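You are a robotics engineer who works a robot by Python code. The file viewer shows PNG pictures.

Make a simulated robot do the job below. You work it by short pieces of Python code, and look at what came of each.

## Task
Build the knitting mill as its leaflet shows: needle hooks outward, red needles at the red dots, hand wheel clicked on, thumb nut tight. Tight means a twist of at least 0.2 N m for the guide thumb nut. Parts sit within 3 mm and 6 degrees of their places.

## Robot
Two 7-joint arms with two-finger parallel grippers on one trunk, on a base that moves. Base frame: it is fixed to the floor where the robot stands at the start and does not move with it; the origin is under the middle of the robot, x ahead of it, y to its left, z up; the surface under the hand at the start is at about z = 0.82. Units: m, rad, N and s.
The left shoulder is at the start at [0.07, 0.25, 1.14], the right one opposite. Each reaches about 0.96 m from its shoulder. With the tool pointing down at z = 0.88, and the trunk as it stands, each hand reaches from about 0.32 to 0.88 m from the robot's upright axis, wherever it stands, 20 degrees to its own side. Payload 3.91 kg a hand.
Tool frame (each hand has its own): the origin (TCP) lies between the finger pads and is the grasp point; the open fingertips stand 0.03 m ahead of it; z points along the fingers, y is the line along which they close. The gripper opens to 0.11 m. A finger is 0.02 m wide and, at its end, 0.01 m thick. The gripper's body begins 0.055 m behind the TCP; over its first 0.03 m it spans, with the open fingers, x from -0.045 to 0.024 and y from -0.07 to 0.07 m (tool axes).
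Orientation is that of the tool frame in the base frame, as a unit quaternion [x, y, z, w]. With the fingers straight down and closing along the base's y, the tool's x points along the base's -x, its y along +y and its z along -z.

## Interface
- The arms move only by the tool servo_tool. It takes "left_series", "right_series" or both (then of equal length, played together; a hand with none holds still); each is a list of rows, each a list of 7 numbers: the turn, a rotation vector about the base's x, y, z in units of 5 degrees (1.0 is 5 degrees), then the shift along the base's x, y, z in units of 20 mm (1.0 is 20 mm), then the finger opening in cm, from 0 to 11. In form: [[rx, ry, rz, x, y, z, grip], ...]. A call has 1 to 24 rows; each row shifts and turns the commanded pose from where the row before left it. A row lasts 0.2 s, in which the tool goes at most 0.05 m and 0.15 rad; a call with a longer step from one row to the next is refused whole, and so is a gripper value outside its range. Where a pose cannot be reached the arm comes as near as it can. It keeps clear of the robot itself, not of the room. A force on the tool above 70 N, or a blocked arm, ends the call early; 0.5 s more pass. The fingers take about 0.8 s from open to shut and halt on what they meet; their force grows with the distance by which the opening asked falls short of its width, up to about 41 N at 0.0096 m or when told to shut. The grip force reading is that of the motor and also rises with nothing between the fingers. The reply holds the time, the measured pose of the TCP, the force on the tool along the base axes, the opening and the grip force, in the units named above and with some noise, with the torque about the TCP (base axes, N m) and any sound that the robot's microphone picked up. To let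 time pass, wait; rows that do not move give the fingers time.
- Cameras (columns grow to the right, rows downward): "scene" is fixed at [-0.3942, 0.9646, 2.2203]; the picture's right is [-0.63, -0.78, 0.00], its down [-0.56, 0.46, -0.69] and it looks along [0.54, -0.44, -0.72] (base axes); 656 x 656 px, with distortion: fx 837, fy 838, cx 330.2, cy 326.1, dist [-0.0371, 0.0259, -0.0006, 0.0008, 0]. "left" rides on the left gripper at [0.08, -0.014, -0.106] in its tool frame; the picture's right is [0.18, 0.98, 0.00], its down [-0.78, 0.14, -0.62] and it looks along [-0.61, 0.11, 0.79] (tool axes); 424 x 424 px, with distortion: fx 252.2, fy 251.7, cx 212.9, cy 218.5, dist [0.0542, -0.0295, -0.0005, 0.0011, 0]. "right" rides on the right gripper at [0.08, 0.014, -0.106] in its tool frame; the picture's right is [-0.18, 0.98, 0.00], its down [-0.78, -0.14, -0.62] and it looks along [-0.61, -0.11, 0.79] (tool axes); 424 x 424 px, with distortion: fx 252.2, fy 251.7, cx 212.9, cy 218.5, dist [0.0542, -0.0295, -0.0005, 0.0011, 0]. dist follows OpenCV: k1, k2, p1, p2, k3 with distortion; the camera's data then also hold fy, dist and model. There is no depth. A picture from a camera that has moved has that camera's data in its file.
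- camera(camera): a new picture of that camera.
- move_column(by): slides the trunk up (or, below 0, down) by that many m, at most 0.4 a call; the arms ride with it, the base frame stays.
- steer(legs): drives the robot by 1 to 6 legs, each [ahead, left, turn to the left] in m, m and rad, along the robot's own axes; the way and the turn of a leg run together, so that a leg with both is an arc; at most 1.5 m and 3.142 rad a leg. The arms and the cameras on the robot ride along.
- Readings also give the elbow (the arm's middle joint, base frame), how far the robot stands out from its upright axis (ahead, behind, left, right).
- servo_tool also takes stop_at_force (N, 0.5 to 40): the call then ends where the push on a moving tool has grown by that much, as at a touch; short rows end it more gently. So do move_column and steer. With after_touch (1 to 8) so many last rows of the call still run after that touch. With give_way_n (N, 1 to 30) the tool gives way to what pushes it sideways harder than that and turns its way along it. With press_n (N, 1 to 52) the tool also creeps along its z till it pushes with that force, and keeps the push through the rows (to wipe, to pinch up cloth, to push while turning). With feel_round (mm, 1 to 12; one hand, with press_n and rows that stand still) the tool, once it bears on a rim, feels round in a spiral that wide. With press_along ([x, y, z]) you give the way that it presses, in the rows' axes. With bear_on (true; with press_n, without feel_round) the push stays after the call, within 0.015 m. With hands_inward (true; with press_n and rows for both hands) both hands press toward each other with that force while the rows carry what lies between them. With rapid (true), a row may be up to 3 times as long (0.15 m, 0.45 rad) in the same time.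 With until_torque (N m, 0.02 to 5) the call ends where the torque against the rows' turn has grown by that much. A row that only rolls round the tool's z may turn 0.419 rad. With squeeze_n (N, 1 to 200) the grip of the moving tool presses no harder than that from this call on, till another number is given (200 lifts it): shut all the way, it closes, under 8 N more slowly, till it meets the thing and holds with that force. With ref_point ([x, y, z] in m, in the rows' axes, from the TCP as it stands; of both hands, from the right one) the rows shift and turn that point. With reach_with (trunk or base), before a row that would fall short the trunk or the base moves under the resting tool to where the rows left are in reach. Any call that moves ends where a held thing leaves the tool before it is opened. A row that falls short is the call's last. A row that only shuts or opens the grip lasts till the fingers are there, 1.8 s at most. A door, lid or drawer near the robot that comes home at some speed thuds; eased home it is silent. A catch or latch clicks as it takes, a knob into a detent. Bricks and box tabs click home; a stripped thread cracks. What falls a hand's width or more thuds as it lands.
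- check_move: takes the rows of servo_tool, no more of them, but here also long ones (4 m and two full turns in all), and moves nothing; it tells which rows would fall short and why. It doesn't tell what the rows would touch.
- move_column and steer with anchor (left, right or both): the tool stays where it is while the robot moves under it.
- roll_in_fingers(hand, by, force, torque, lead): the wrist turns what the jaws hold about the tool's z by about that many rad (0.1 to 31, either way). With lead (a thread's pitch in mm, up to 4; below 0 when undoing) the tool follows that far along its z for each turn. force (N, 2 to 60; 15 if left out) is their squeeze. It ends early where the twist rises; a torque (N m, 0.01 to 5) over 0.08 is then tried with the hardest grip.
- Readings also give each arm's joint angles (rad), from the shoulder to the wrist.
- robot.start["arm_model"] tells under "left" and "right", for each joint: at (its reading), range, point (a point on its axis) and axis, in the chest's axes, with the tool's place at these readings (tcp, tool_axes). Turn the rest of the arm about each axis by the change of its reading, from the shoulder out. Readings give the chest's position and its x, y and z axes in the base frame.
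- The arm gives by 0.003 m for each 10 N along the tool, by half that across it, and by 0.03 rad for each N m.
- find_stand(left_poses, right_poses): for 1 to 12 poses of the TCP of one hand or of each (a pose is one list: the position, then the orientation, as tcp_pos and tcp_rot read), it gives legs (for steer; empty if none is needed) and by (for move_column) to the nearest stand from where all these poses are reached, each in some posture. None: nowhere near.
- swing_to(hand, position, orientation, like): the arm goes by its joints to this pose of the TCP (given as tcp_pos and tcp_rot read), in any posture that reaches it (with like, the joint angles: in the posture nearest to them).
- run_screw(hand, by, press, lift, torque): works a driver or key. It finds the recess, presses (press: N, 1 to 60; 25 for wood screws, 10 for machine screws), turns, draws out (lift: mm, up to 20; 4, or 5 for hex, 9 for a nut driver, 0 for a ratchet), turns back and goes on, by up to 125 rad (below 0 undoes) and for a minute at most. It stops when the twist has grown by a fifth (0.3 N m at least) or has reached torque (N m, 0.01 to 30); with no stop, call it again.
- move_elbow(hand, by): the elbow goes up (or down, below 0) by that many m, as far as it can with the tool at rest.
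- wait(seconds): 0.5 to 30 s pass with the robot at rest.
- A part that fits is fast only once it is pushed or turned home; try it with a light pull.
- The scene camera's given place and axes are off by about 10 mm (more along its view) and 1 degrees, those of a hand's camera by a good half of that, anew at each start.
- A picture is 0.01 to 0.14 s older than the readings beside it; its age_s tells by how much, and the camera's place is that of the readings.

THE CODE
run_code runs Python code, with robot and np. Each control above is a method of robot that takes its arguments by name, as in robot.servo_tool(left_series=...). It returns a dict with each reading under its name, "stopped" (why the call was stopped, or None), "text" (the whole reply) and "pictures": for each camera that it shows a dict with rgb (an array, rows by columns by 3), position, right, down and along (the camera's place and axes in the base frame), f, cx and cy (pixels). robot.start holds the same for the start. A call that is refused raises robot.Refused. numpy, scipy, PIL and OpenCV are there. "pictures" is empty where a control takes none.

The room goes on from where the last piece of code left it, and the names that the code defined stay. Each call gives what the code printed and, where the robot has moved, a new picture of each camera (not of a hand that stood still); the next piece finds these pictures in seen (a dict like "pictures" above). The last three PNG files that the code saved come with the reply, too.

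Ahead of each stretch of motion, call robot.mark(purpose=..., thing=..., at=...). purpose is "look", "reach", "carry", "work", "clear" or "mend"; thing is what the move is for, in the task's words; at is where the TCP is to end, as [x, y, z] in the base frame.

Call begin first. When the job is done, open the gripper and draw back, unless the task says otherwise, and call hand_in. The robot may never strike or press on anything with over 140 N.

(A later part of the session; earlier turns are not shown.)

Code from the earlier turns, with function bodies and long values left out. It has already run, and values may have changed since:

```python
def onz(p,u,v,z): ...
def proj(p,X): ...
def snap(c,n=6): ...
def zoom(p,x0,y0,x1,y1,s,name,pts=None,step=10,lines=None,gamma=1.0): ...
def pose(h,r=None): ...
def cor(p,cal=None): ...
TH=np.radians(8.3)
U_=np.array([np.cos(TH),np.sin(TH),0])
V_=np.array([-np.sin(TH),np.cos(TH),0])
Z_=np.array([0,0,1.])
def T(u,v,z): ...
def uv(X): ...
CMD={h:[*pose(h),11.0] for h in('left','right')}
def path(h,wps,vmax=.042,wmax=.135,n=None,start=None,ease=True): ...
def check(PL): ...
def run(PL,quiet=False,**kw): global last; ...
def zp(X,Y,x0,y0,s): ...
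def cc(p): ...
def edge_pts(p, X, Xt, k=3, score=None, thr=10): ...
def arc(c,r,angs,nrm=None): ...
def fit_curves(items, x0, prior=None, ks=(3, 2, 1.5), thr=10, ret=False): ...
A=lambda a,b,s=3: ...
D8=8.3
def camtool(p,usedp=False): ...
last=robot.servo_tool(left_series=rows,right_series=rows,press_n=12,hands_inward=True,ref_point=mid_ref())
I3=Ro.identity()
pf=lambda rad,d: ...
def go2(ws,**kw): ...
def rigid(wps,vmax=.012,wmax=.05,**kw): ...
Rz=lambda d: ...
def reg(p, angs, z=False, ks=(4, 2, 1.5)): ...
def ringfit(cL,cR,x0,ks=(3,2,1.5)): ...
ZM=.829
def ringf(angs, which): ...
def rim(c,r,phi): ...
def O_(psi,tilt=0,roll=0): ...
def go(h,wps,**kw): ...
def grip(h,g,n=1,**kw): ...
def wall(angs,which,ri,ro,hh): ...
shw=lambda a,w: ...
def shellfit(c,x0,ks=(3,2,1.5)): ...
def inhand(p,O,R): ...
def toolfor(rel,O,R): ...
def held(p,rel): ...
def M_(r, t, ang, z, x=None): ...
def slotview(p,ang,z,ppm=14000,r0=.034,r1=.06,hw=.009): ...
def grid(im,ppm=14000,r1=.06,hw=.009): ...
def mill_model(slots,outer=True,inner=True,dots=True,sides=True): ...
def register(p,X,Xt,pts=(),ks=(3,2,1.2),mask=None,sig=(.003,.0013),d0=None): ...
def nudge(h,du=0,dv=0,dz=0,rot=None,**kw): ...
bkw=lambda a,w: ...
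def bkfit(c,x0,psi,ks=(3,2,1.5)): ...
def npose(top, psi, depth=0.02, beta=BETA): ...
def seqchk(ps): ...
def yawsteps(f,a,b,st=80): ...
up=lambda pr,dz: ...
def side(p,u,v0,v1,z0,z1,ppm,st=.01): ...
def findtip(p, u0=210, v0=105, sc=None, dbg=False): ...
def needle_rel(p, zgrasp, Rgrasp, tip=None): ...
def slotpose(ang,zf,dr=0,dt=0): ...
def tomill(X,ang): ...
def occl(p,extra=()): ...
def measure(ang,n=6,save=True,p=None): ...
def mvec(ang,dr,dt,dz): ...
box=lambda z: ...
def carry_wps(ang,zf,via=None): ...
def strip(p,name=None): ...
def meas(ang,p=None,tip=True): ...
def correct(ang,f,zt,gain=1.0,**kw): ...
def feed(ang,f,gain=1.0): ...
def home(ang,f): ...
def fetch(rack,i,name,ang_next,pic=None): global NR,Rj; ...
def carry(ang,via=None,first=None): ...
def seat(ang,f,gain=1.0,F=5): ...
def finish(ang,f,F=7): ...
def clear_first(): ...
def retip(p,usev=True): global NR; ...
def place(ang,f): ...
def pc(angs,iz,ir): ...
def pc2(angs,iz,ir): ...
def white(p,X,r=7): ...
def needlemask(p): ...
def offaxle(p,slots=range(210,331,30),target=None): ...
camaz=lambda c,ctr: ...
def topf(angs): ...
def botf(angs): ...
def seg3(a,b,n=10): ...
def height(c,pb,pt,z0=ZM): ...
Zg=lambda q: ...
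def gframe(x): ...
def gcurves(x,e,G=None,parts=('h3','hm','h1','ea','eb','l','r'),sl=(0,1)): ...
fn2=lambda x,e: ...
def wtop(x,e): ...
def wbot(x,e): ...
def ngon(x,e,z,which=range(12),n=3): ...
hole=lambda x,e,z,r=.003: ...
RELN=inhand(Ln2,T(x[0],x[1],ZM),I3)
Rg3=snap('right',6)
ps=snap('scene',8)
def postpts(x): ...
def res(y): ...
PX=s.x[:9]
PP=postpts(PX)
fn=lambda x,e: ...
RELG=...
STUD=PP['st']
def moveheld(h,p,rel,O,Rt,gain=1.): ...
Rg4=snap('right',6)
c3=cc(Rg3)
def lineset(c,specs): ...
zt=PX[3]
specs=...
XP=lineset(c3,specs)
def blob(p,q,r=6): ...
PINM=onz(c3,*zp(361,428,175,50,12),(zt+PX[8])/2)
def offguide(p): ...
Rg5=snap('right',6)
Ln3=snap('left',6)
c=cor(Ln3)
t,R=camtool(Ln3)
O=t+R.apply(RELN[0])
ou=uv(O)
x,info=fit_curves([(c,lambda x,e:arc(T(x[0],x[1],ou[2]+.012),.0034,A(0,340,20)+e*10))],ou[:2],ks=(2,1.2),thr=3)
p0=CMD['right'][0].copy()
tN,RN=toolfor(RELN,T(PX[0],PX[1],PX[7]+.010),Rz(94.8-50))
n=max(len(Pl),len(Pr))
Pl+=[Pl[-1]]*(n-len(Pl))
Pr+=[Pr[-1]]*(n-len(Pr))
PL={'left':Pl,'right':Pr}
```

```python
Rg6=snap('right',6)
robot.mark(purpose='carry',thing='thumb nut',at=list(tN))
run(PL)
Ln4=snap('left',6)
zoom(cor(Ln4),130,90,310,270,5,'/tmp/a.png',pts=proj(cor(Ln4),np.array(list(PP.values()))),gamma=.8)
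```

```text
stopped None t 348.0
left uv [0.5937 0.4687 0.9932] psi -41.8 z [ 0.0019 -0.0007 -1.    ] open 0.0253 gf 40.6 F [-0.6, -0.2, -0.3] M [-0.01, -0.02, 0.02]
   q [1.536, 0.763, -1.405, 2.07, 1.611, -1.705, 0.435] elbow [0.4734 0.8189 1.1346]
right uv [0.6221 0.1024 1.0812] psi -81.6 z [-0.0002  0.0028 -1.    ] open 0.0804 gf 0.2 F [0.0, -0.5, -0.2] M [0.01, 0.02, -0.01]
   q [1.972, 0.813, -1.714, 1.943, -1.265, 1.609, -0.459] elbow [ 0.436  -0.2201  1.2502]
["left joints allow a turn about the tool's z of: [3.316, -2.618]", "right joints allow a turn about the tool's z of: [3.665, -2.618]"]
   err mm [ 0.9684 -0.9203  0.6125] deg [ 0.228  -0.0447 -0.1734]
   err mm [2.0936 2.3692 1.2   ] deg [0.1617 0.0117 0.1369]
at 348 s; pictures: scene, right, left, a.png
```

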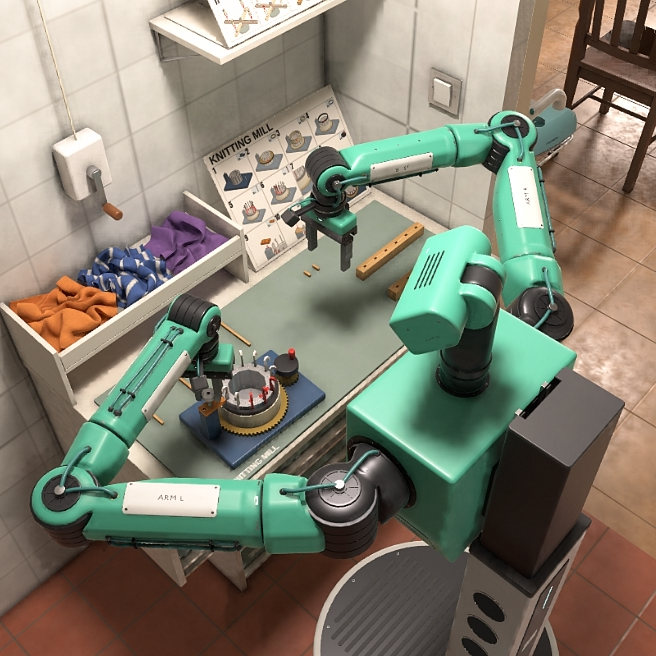

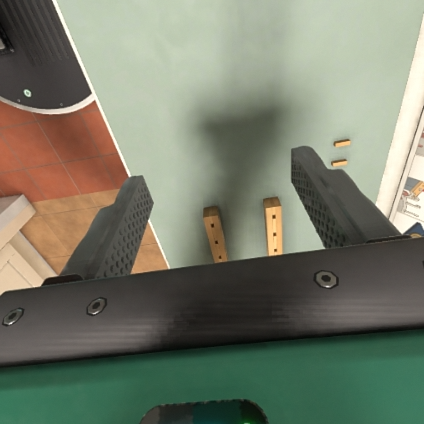

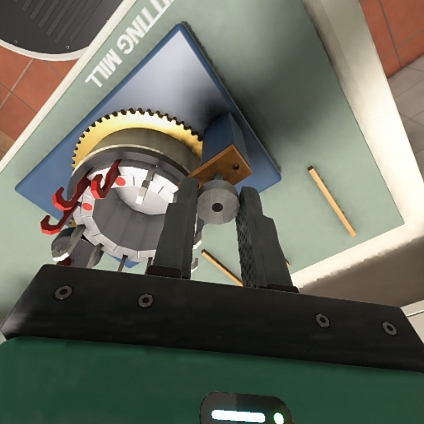

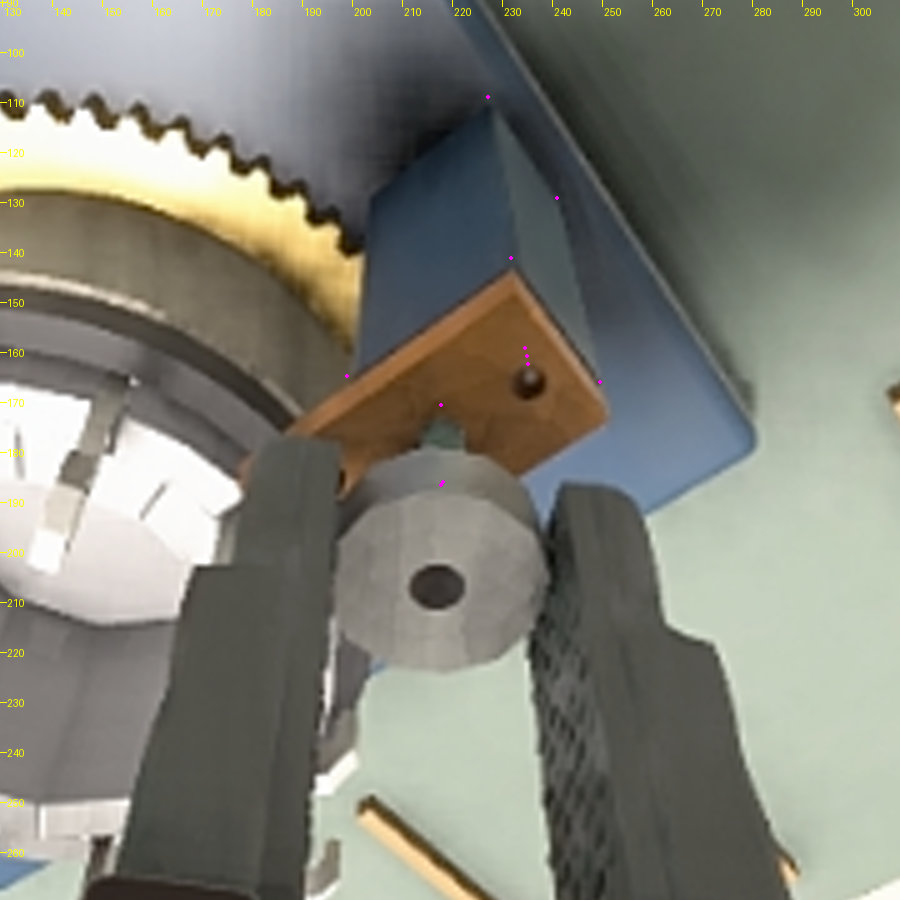

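```python
GP=[PX[0],PX[1],PX[3],np.radians(-92.7),0,0]
gc=lambda e,parts,sl=(0,1):np.vstack(gcurves(GP,e,parts=parts,sl=sl))
Xg=np.vstack([gc(0,('h3','ea','ba')),gc(0,('r',),(0,.7)),gc(0,('l',),(0,.3))]); Xgt=np.vstack([gc(.01,('h3','ea','ba')),gc(.01,('r',),(0,.7)),gc(.01,('l',),(0,.3))])
Xm,Xmt=mill_model([120,150,180,210,240,270],sides=False)
print(register(Ln4,np.vstack([Xg,Xm,XP[0][28:47]]),np.vstack([Xgt,Xmt,XP[1][28:47]]),ks=(3,2,1.2)))
c=cc(Ln4); t,R=camtool(Ln4,True); ou=uv(t+R.apply(RELN[0]))
ya=np.radians(11.4+44.8)
its=[(c,lambda x,e:ngon(x,e,ou[2]+x[4],which=[0,1,2,3,6,7,8,9])),(c,lambda x,e:ngon(x,e,ou[2],which=[0,1,2,3])),(c,lambda x,e:hole(x,e,ou[2]+x[4],x[5]))]
x,info=fit_curves(its,[ou[0],ou[1],.0136,ya,.012,.0034],ks=(2,1.5,1),thr=3); print(x,np.degrees(x[3]),info)
print('nut - stud mm',(np.r_[x[:2],ou[2]]-uv(STUD))*1e3,'old',(ou-uv(STUD))*1e3)
zoom(c,150,120,270,240,7.5,'/tmp/a.png',pts=proj(c,np.vstack([Xg,Xm]+[it[1](x,0) for it in its])),gamma=.8)
```

```text
('reg n=130/171 med 0.17', array([-0.6, -0.1, -0.8]), array([-0.04, -0.14, -0.01]))
[0.5963 0.4646 0.0141 0.9513 0.0103 0.0034] 54.507295478074035 [(23, 0.09), (11, 0.13), (18, 0.03)]
nut - stud mm [ 1.2752 -3.3373  8.4504] old [ 0.2755 -2.4599  8.4504]
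at 348 s; pictures: a.png
```

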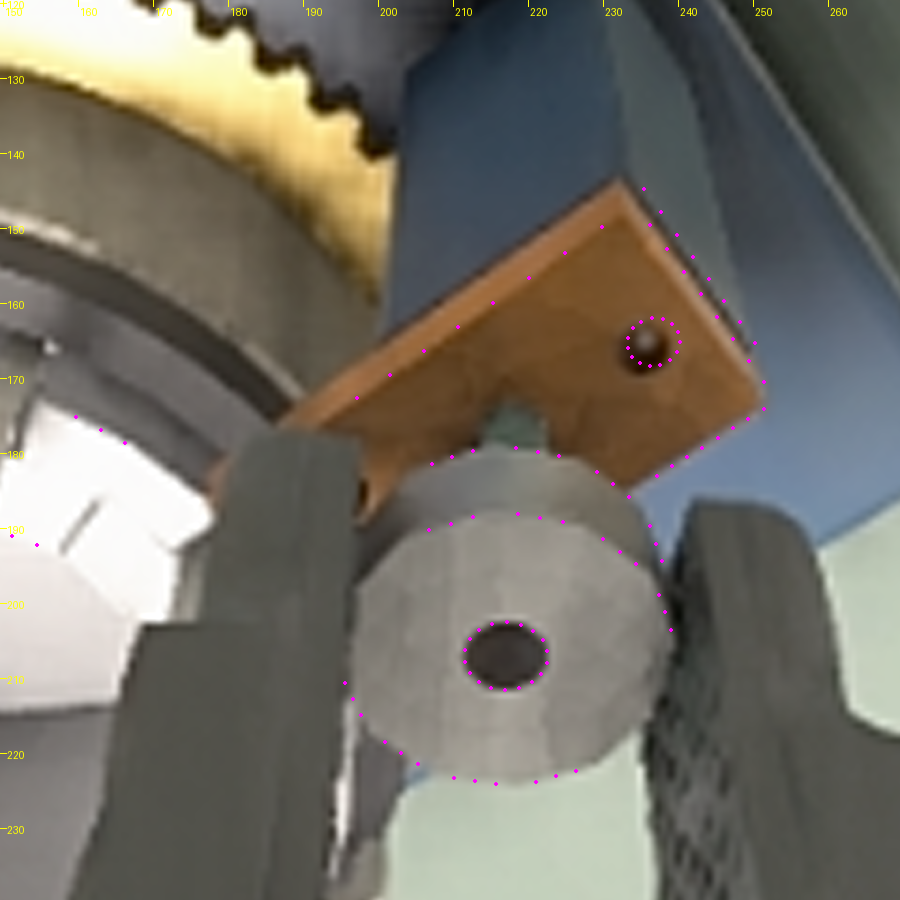

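```python
def gset(x,e):
    G_=[x[0],x[1],PX[3],x[2],0,0]
    return np.vstack(gcurves(G_,e,parts=('h3','h3','ea','ba'))+gcurves(G_,e,parts=('r',),sl=(0,.7))+gcurves(G_,e,parts=('l',),sl=(0,.3)))
xg,info=fit_curves([(c,gset)],[PX[0],PX[1]-.0009,np.radians(-92.7)],ks=(1.2,1,.8),thr=3); print(xg[:2],np.degrees(xg[2]),info)
its=[(c,lambda x,e:ngon([x[0],x[1],.014,x[3]],e,x[2]+.010,which=[0,1,2,3,6,7,8,9])),(c,lambda x,e:ngon([x[0],x[1],.014,x[3]],e,x[2],which=[0,1,2,3])),(c,lambda x,e:hole(x,e,x[2]+.010,x[4]))]
xn,info=fit_curves(its,[.596,.465,ou[2]+.001,.9513,.0034],ks=(2,1.5,1),thr=3); print(xn,info)
RELN=inhand(Ln4,T(*xn[:3]),I3); print(RELN[0])
print('nut - guide hole',(xn[:2]-xg[:2])*1e3,(xn[2]-PX[7])*1e3)
zoom(c,170,130,270,230,9,'/tmp/a.png',pts=proj(c,np.vstack([gset(xg,0),arc(T(xg[0],xg[1],PX[3]+.008),.003,A(0,340,20))]+[it[1](xn,0) for it in its])),gamma=.8)
print(R.apply([0,0,1]),last['left_tcp_pos'])
```

```text
[0.5951 0.4667] -92.28974387471507 [(62, 0.21)]
[0.5955 0.4652 0.96   0.9459 0.0034] [(23, 0.09), (12, 0.09), (18, 0.03)]
[-0.003   0.0008  0.0311]
nut - guide hole [ 0.431 -1.55 ] 10.161760839694779
[ 0.0021 -0.0033 -1.    ] [0.5198, 0.5495, 0.9932]
at 348 s; pictures: a.png
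```

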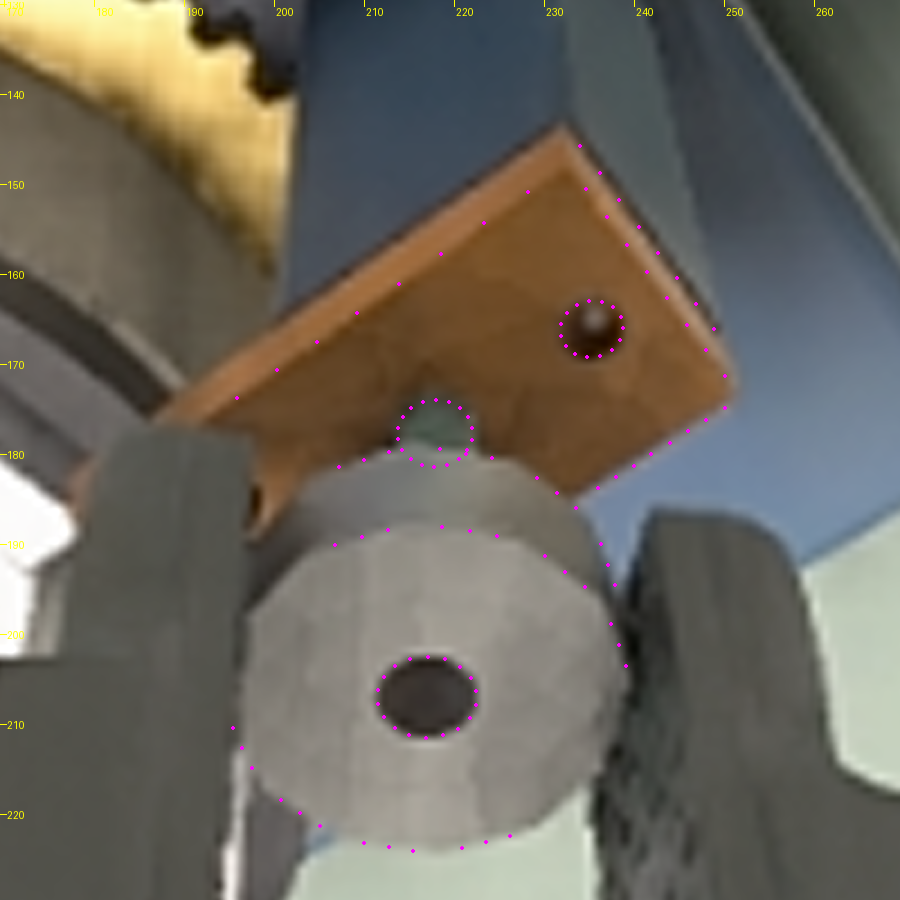

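```python
p0=CMD['left'][0].copy()
robot.mark(purpose='carry',thing='thumb nut',at=list(p0+T(-.0004,.0016,-.013)))
go('left',[(p0+T(-.0004,.0016,-.004),None,None),(p0+T(-.0004,.0016,-.024),None,None)],vmax=.002,ease=False,stop_at_force=3)
def nutstate(p):
    print(register(p,np.vstack([gset(xg,0),Xm,XP[0][28:47]]),np.vstack([gset(xg,.01),Xmt,XP[1][28:47]]),ks=(3,2,1.2)))
    xh=held(p,RELN); print('nut bottom - stud top',np.round((xh[:3]-np.r_[xg[:2],PX[7]])*1e3,2),'tilt',np.degrees(xh[3:])); return xh
Ln5=snap('left',6); xh=nutstate(Ln5)
zoom(cc(Ln5),150,130,290,260,6.5,'/tmp/a.png',gamma=.8)
```

```text
stopped stopped in row 8 (left hand): the force on the tool changed by as much as was asked; the commanded pose now lies on the row's line, as far along as the tool got t 350.0
left uv [0.5923 0.4716 0.983 ] psi -41.8 z [ 0.0019 -0.0007 -1.    ] open 0.0253 gf 41.8 F [0.5, -0.2, -0.5] M [-0.03, -0.01, -0.01]
   q [1.518, 0.771, -1.412, 2.077, 1.593, -1.695, 0.429] elbow [0.4717 0.8221 1.1308]
["left joints allow a turn about the tool's z of: [3.316, -2.443]", "stopped in row 8 (left hand): the force on the tool changed by as much as was asked; the commanded pose now lies on the row's line, as far along as the tool got"]
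   err mm [0. 0. 0.] deg [0. 0. 0.]
('reg n=143/186 med 0.13', array([-0.7,  0.4, -1.8]), array([-0.03, -0.1 , -0.06]))
nut bottom - stud top [-0.7   1.14  0.54] tilt [-0.0295  0.0273]
at 350 s; pictures: scene, left, a.png
```

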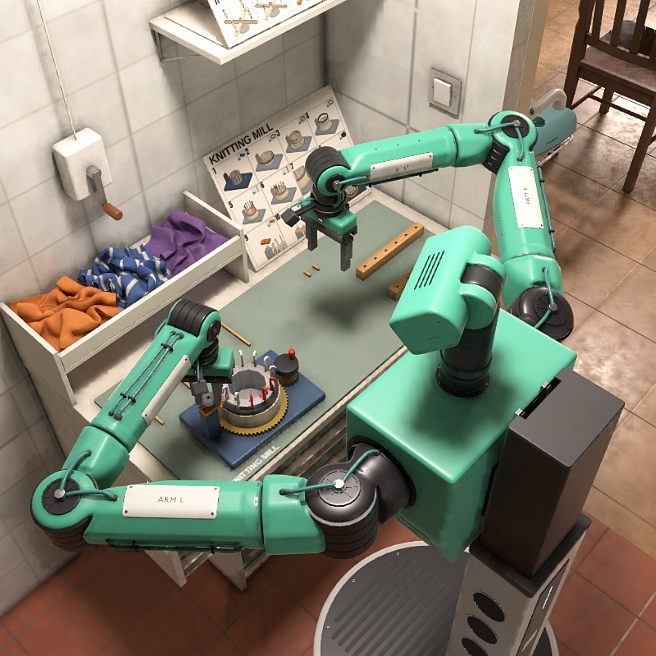

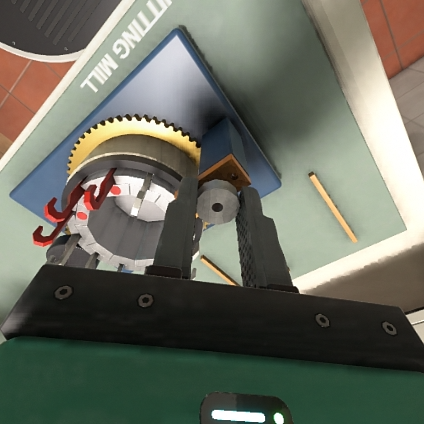

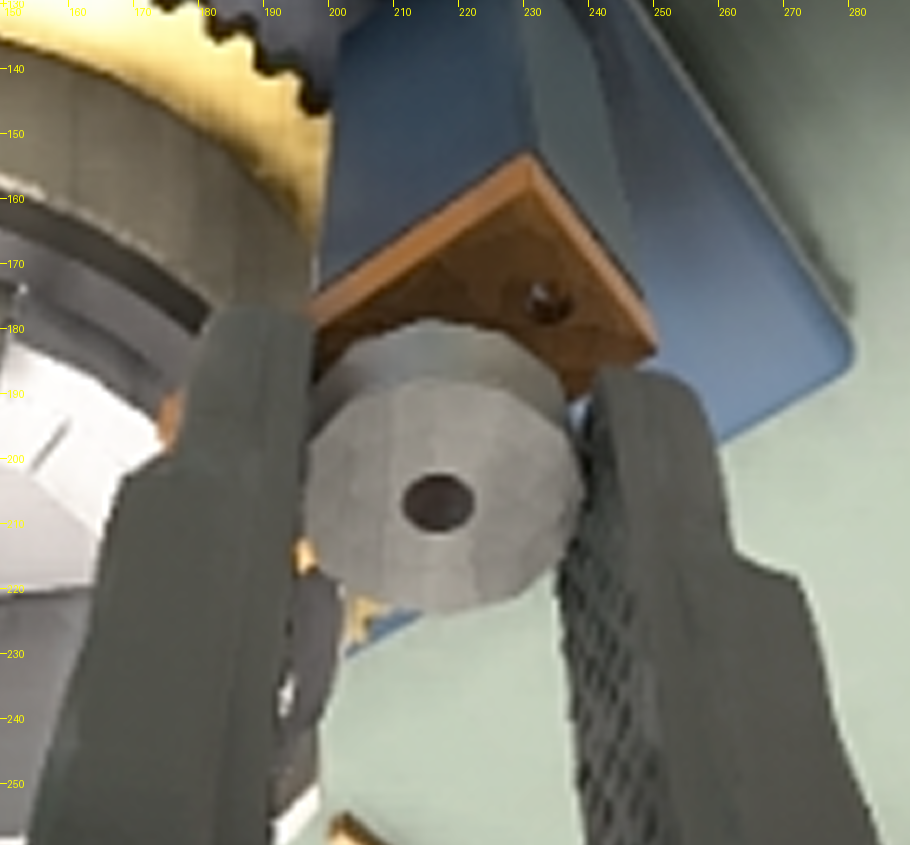

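```python
p0=CMD['left'][0].copy()
robot.mark(purpose='carry',thing='thumb nut',at=list(p0+T(.0006,-.001,-.003)))
go('left',[(p0+T(.0006,-.001,.0001),None,None),(p0+T(.0006,-.001,-.014),None,None)],vmax=.0013,ease=False,stop_at_force=4)
Ln6=snap('left',6); xh=nutstate(Ln6)
zoom(cc(Ln6),150,130,290,260,6.5,'/tmp/a.png',gamma=.8)
```

```text
stopped stopped in row 4 (left hand): the force on the tool changed by as much as was asked; the commanded pose now lies on the row's line, as far along as the tool got t 351.3
left uv [0.592  0.4709 0.9829] psi -41.8 z [ 0.0019 -0.0007 -1.    ] open 0.0253 gf 41.2 F [0.1, 0.4, 0.1] M [-0.04, -0.02, 0.02]
   q [1.518, 0.771, -1.412, 2.073, 1.592, -1.695, 0.428] elbow [0.4714 0.8193 1.1266]
["left joints allow a turn about the tool's z of: [3.316, -2.443]", "stopped in row 4 (left hand): the force on the tool changed by as much as was asked; the commanded pose now lies on the row's line, as far along as the tool got"]
   err mm [0. 0. 0.] deg [0. 0. 0.]
('reg n=141/186 med 0.12', array([ 0.3, -0. , -0.7]), array([-0.11, -0.14,  0.03]))
nut bottom - stud top [0.39 0.91 0.61] tilt [ 0.0025 -0.0411]
at 351 s; pictures: scene, a.png
```

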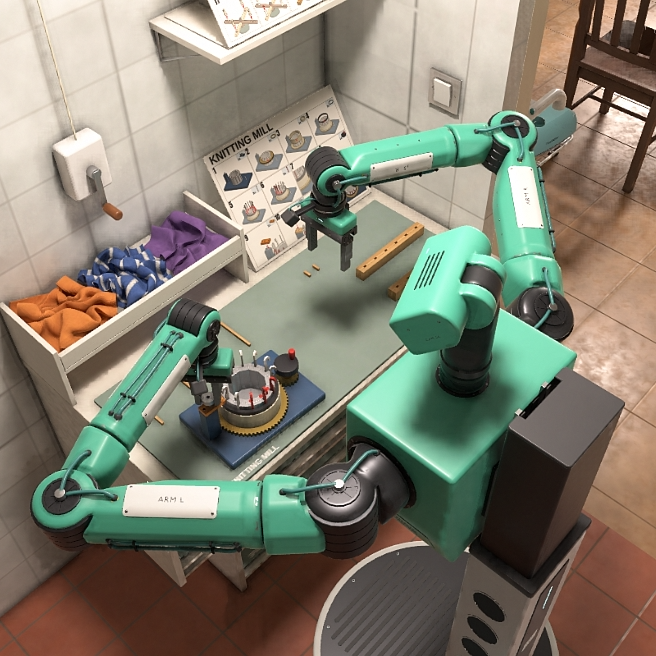

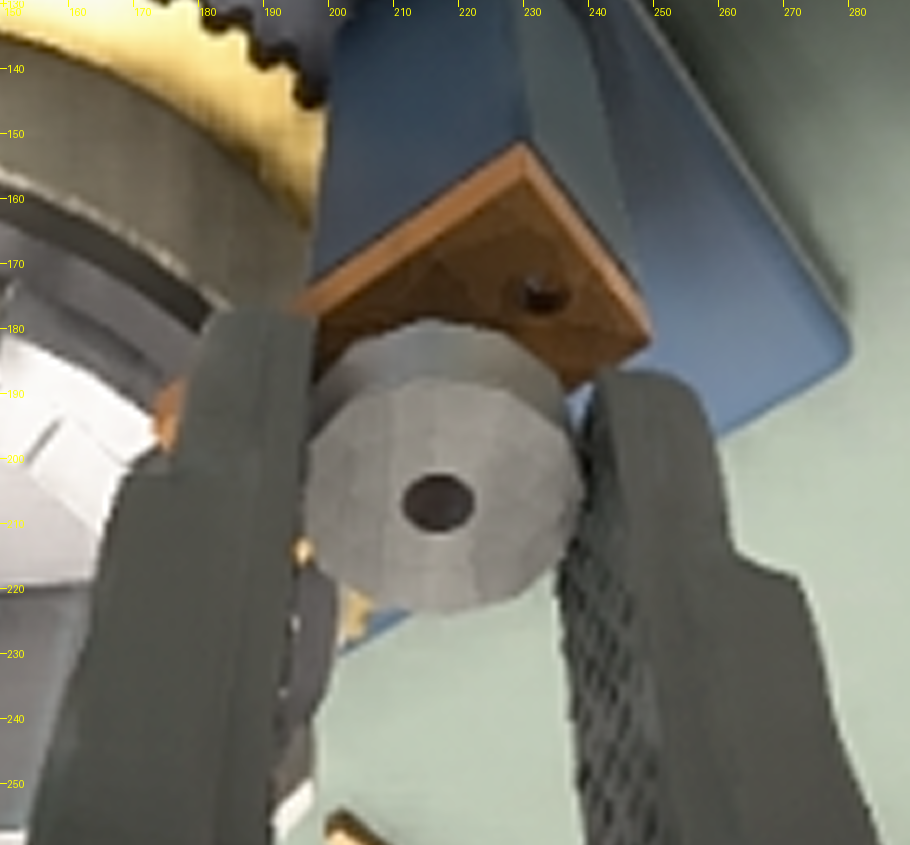

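```python
for p in (Ln4,Ln5,Ln6):
    c=cor(p); t,R=camtool(p); O=uv(t+R.apply(RELN[0])); zg=(O[2]-.022) if p is not Ln4 else O[2]-.032
    def gs(x,e):
        G_=[x[0],x[1],zg,x[2],0,0]
        return np.vstack(gcurves(G_,e,parts=('h3','h3','ea','ba'))+gcurves(G_,e,parts=('r',),sl=(0,.6))+gcurves(G_,e,parts=('l',),sl=(0,.15)))
    g_,info=fit_curves([(c,gs)],[xg[0],xg[1],xg[2]],ks=(2,1.2,.8),thr=3); print('nut-guide',(O[:2]-g_[:2])*1e3,np.degrees(g_[2]),info,zg)
robot.mark(purpose='work',thing='thumb nut',at=list(CMD['left'][0]-.002*Z_))
run({'left':[tuple(CMD['left'])]*4},press_n=6,feel_round=3)
Ln7=snap('left',6); xh=nutstate(Ln7)
zoom(cc(Ln7),150,130,290,260,6.5,'/tmp/a.png',gamma=.8)
```

```text
nut-guide [ 0.3692 -1.6156] -91.92078490584201 [(62, 0.21)] 0.9287646949413397
nut-guide [-0.4576  1.0254] -92.47426181718018 [(58, 0.12)] 0.9300640355220298
nut-guide [0.7108 0.7609] -92.1378042409307 [(56, 0.21)] 0.9289059736830523
stopped stopped in row 4 (left hand): it sank and bears again, or is held from two sides; the commanded pose is now the measured one t 356.4
left uv [0.5951 0.4691 0.9729] psi -41.8 z [ 0.0019 -0.0007 -1.    ] open 0.0252 gf 41.3 F [-0.04, 0.59, 4.29] M [-0.03, 0.03, -0.05]
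   q [1.497, 0.766, -1.417, 2.07, 1.571, -1.684, 0.426] elbow [0.4727 0.8183 1.1238]
["left joints allow a turn about the tool's z of: [3.316, -2.443]", 'the left tool went since the first touch: [0.0017, -0.0014, -0.0099]', 'stopped in row 4 (left hand): it sank and bears again, or is held from two sides; the commanded pose is now the measured one']
   err mm [0. 0. 0.] deg [0. 0. 0.]
('reg n=139/186 med 0.15', array([ 3.2,  0.5, -0.1]), array([ 0.83, -0.57, -0.4 ]))
nut bottom - stud top [ 2.17 -1.11 -9.79] tilt [-0.0272  1.0106]
at 356 s; pictures: scene, left, a.png
```

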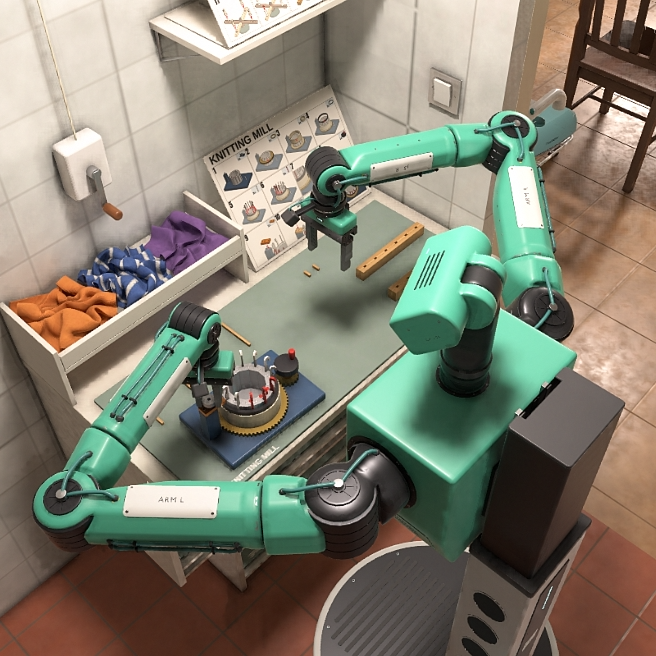

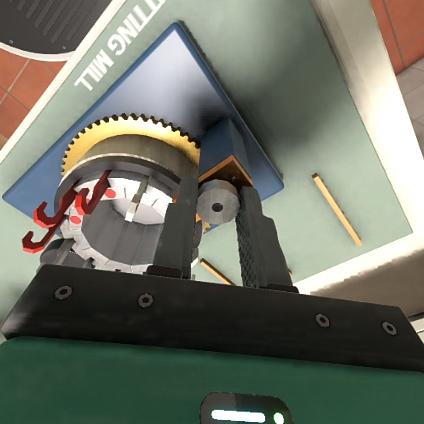

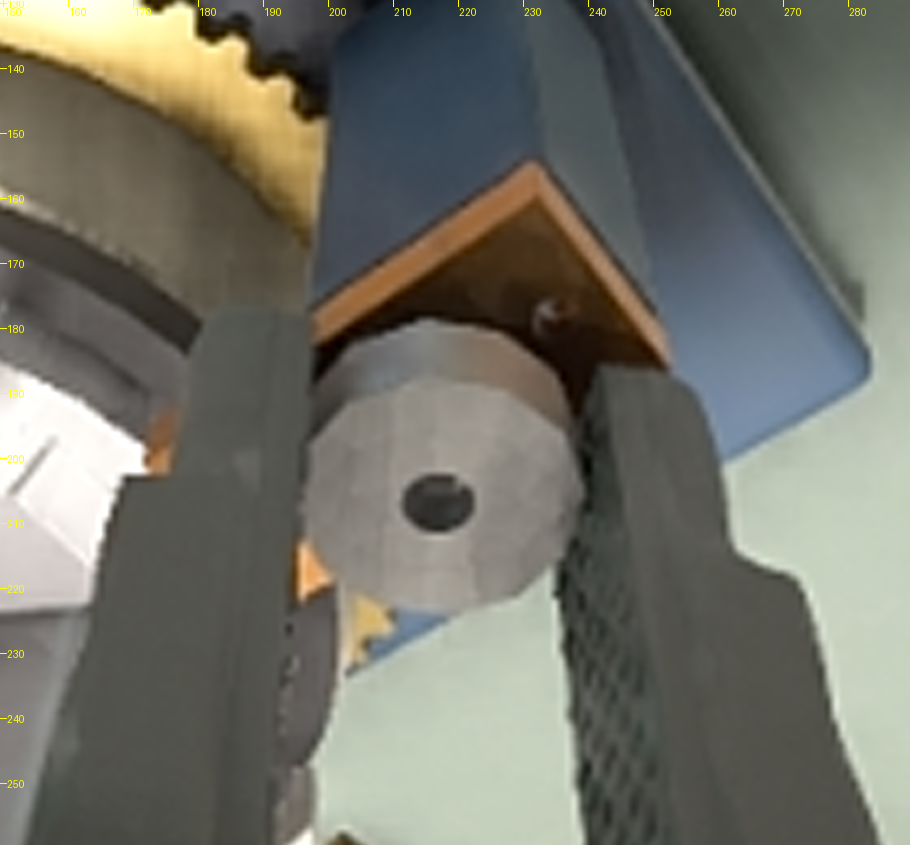

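```python
ps2=snap('scene',8)
a=ps['rgb'].astype(float); b=ps2['rgb'].astype(float)
dd=np.clip(128+3*(a/a[300:500,150:350].mean()-b/b[300:500,150:350].mean())*a[300:500,150:350].mean(),0,255).astype(np.uint8)
zoom(dd,165,335,340,480,5,'/tmp/b.png')
zoom(ps2,165,335,340,480,5,'/tmp/c.png')
del Ln7['dp']
c=cor(Ln7)
print(register(Ln7,np.vstack([gset(xg,0),Xm,XP[0][28:47]]),np.vstack([gset(xg,.01),Xmt,XP[1][28:47]]),ks=(4,3,2,1.2),sig=(.0015,.0013)))
zoom(cc(Ln7),0,0,330,280,3,'/tmp/a.png',pts=proj(cc(Ln7),np.vstack([gset(xg,0),Xm,XP[0][28:47]])),gamma=.8,step=20)
print(held(Ln7,RELN)[:3]-np.r_[xg[:2],PX[7]])
```

```text
('reg n=139/186 med 0.15', array([ 3.2,  0.5, -0.1]), array([ 0.83, -0.57, -0.4 ]))
[ 0.0022 -0.0011 -0.0098]
at 356 s; pictures: b.png, c.png, a.png
```

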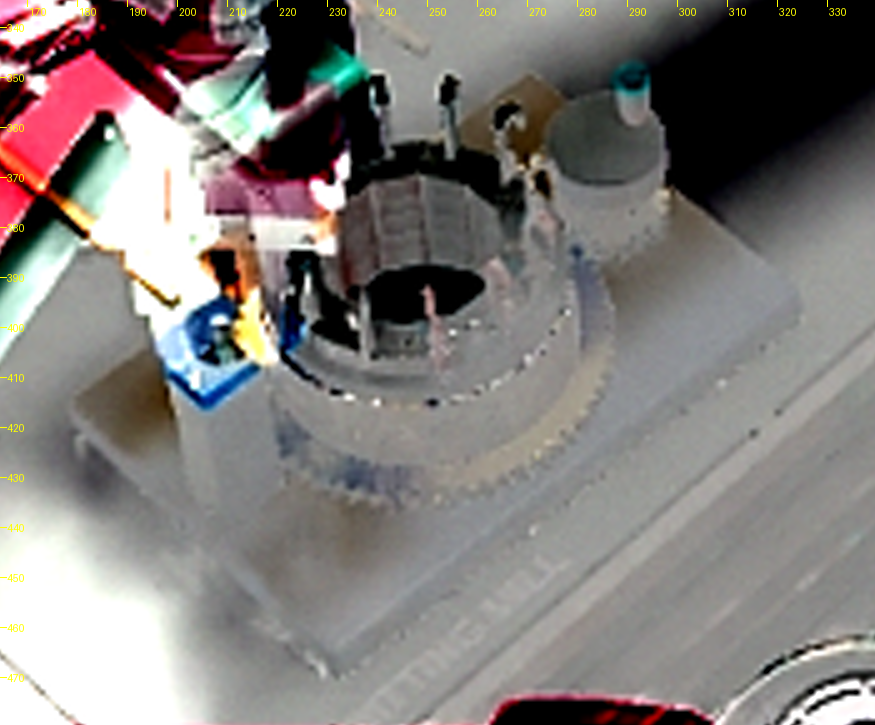

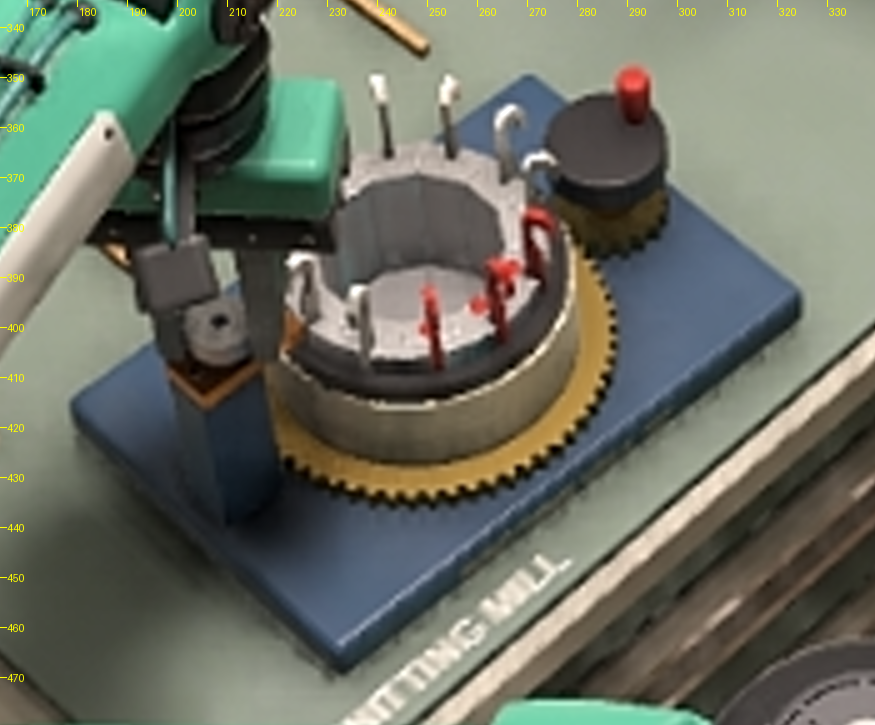

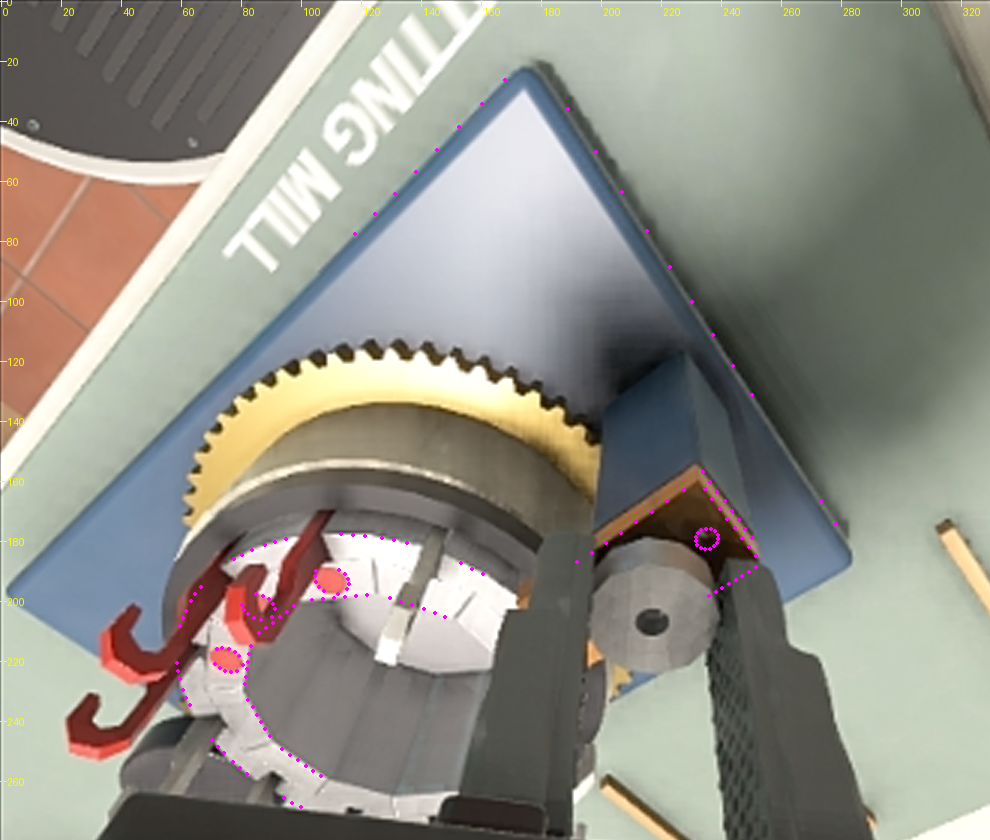

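```python
def spin(h,deg,off=(-.0008,0,0),n=None,g=None,dz=0):
    p,R,g0=CMD[h]; ax=p+R.apply(off); n=n or int(np.ceil(abs(np.radians(deg))/.146)); out=[]
    for k in range(1,n+1):
        Q=Rz(deg*k/n); out.append((ax+Q.apply(p-ax)+dz*k/n*Z_,Q*R,g0 if g is None else g))
    return out
robot.mark(purpose='work',thing='thumb nut',at=list(CMD['left'][0]))
run({'left':spin('left',-88)},press_n=5,until_torque=.2)
Ln8=snap('left',6)
zoom(Ln8,150,130,290,260,6.5,'/tmp/a.png',gamma=.8)
```

```text
stopped None t 359.0
left uv [0.5947 0.4699 0.9715] psi -129.7 z [-0.0028 -0.0035 -1.    ] open 0.0252 gf 41.3 F [-1.4, -3.3, 7.3] M [0.0, 0.0, 0.04]
   q [1.471, 0.763, -1.386, 2.061, 1.562, -1.703, -1.115] elbow [0.4709 0.8191 1.1135]
["left joints allow a turn about the tool's z of: [1.745, -4.014]"]
   err mm [0. 0. 0.] deg [0. 0. 0.]
at 359 s; pictures: scene, left, a.png
```

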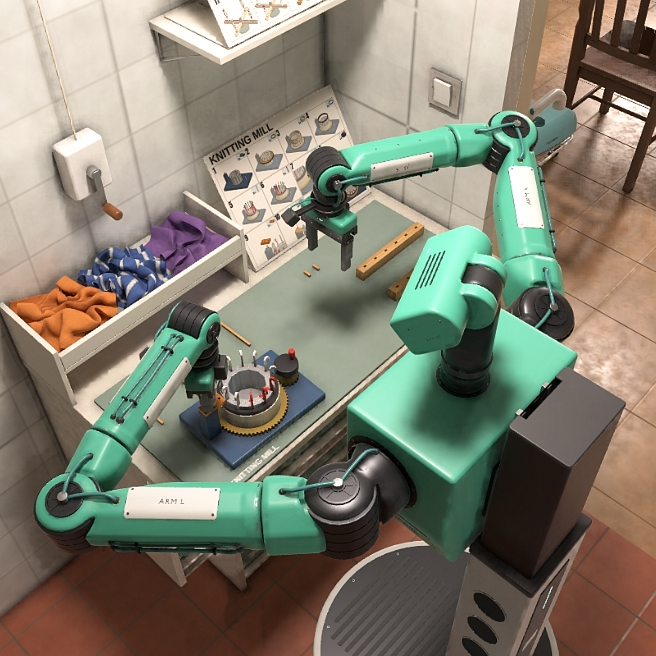

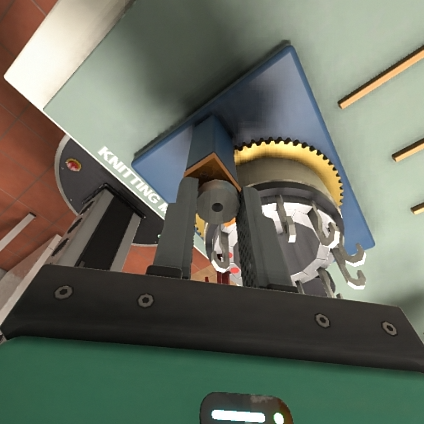

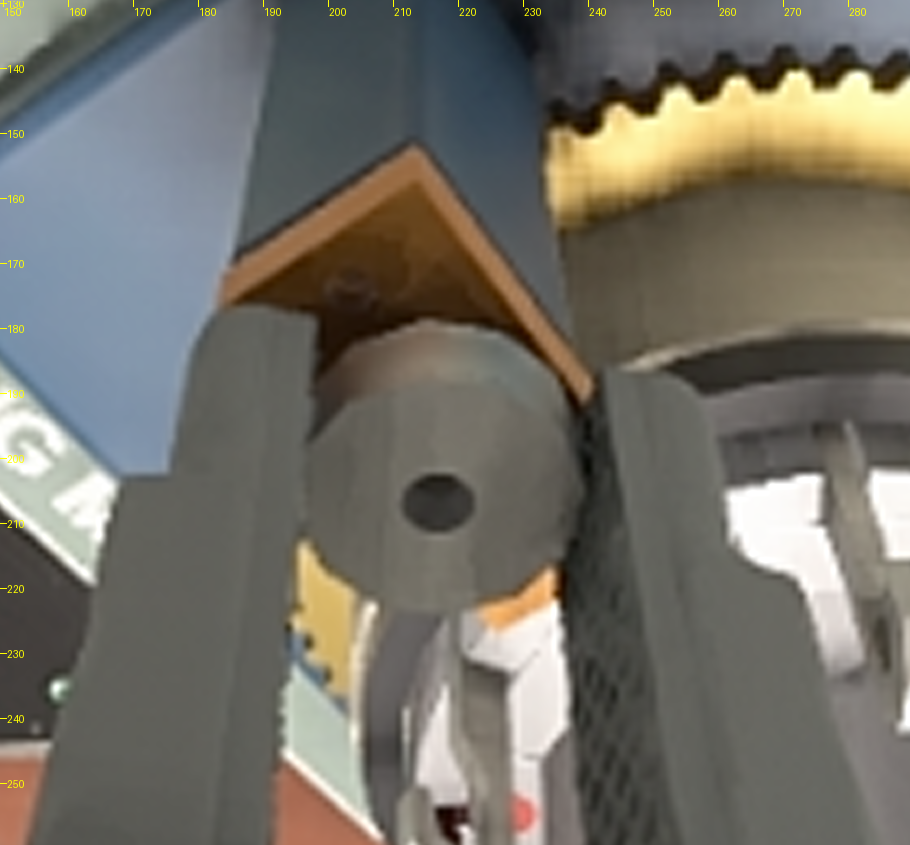

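```python
def rollrows(deg,n,g,dz=0,sh=(0,0)):
    return [[0,0,deg/n/5,sh[0]/n/.02,sh[1]/n/.02,dz/n/.02,g] for _ in range(n)]
def S(r): 
    t,R=pose('left',r); M=R.as_matrix()
    print('t %.1f'%r['clock'],'uv',np.round(uv(t),4),'psi %.1f'%(np.degrees(np.arctan2(-M[1,0],-M[0,0]))-D8),'open',r['left_opening'],'F',r.get('left_mean force',r['left_wrist_force']),'M',r['left_moment'],r['stopped'],[l for l in r['text'].split('\n') if 'heard' in l])
def guideh(p):
    # height of the TCP over the guide and its offset to the stud, from the guide and cylinder
    r=register(p,np.vstack([gset(xg,0),Xm2]),np.vstack([gset(xg,.01),Xm2t]),ks=(3,2,1.2)); t,R=camtool(p,True); print(r,'tcp - stud',np.round((uv(t)-np.r_[xg[:2],PX[3]+.008])*1e3,2))
Xm2,Xm2t=mill_model([-30,0,30,60,120,150,180,210],sides=False)
guideh(Ln8); guideh(Ln7)
robot.mark(purpose='work',thing='thumb nut',at=list(CMD['left'][0]))
last=robot.servo_tool(left_series=[[0,0,0,0,0,0,3.5]]+rollrows(90,4,3.5)+[[0,0,0,0,0,0,0]]); S(last)
last=robot.servo_tool(left_series=rollrows(-90,5,0,dz=-.0006),until_torque=.15); S(last)
Ln9=snap('left',6); guideh(Ln9)
zoom(Ln9,150,130,290,260,6.5,'/tmp/a.png',gamma=.8)
```

```text
('reg n=115/191 med 0.15', array([-0.8,  0.5, -0.2]), array([ 0.26,  0.33, -0.45])) tcp - stud [-1.08  1.43 36.09]
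('reg n=110/191 med 0.13', array([ 0.2,  0.1, -0.4]), array([ 0.04,  0.02, -0.01])) tcp - stud [-0.85  1.06 36.17]
t 362.0 uv [0.5952 0.4684 0.97  ] psi -47.8 open 0.0255 F [-2.8, -2.3, 0.4] M [-0.06, 0.05, 0.03] None []
t 363.5 uv [0.595  0.4684 0.9697] psi -138.4 open 0.0255 F [-2.6, -4.8, -0.5] M [-0.08, -0.05, 0.04] None []
('reg n=119/191 med 0.15', array([-1.7, -0.8, -1.6]), array([ 0.14,  0.34, -0.49])) tcp - stud [-1.95  0.65 33.46]
at 363 s; pictures: scene, a.png
```

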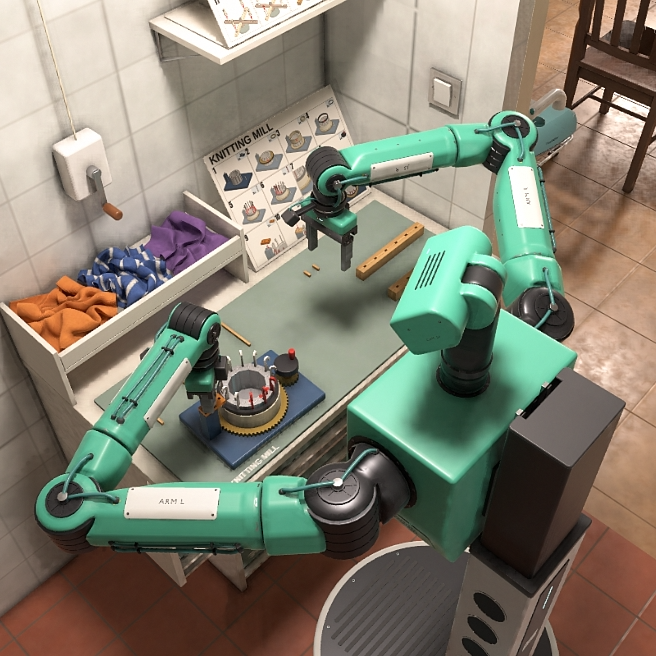

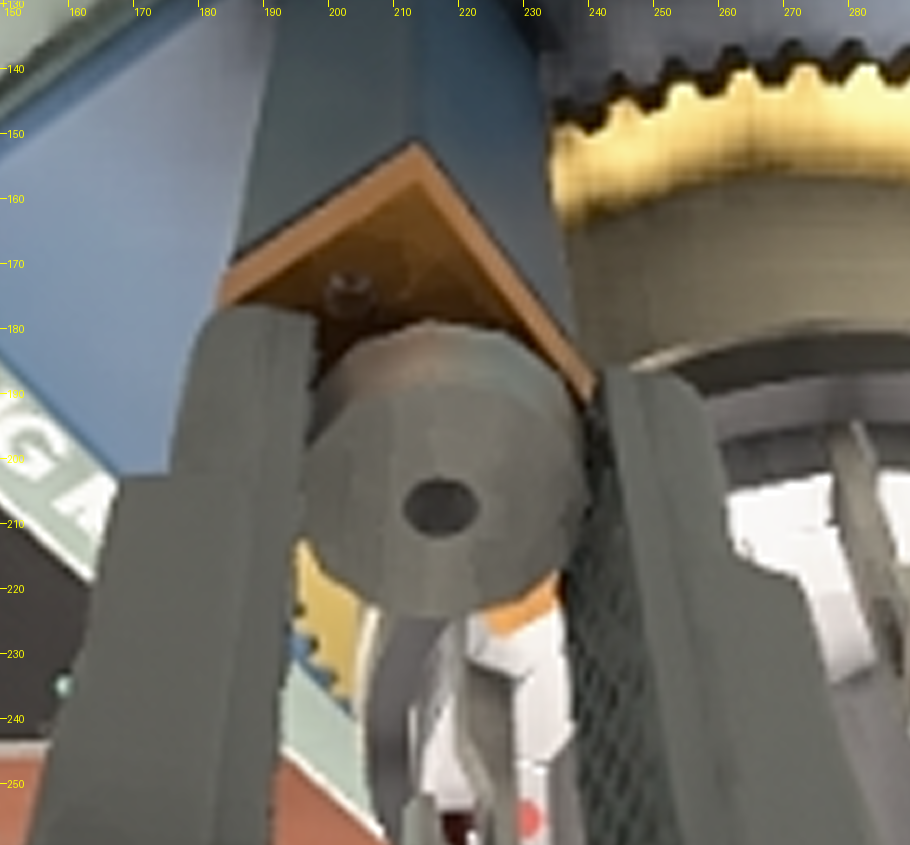

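```python
def stroke(sh=(0,0),dz0=0,dz=0,tq=.12):
    global last
    last=robot.servo_tool(left_series=[[0,0,0,sh[0]/.02,sh[1]/.02,dz0/.02,3.5]]+rollrows(90,4,3.5)+[[0,0,0,0,0,0,0]]); S(last)
    if last['stopped']: return False
    last=robot.servo_tool(left_series=rollrows(-90,5,0,dz=dz),until_torque=tq); S(last)
    return not last['stopped']
ok=stroke(sh=(-.0004,-.0005),dz0=.0004,dz=-.0005)
if ok: ok=stroke(dz0=.0004,dz=-.0005)
Ln10=snap('left',6); guideh(Ln10)
zoom(Ln10,150,130,290,260,6.5,'/tmp/a.png',gamma=.8)
```

```text
t 366.2 uv [0.5951 0.4686 0.9702] psi -48.1 open 0.0254 F [0.6, -0.9, -0.1] M [0.0, -0.02, 0.03] None []
t 367.7 uv [0.5952 0.4686 0.97  ] psi -138.1 open 0.0254 F [-3.7, 0.4, 2.3] M [-0.01, -0.08, 0.05] None []
t 370.6 uv [0.5953 0.4683 0.9696] psi -48.0 open 0.0254 F [0.3, 0.7, 0.4] M [0.0, 0.01, 0.04] None []
t 372.2 uv [0.5949 0.4681 0.9688] psi -137.9 open 0.0254 F [-1.5, -2.0, 2.1] M [-0.05, -0.06, 0.03] None []
('reg n=121/191 med 0.15', array([ 1.3, -0.8, -0.7]), array([-0.12, -0.45,  0.27])) tcp - stud [-0.31  0.42 33.14]
at 372 s; pictures: scene, a.png
```

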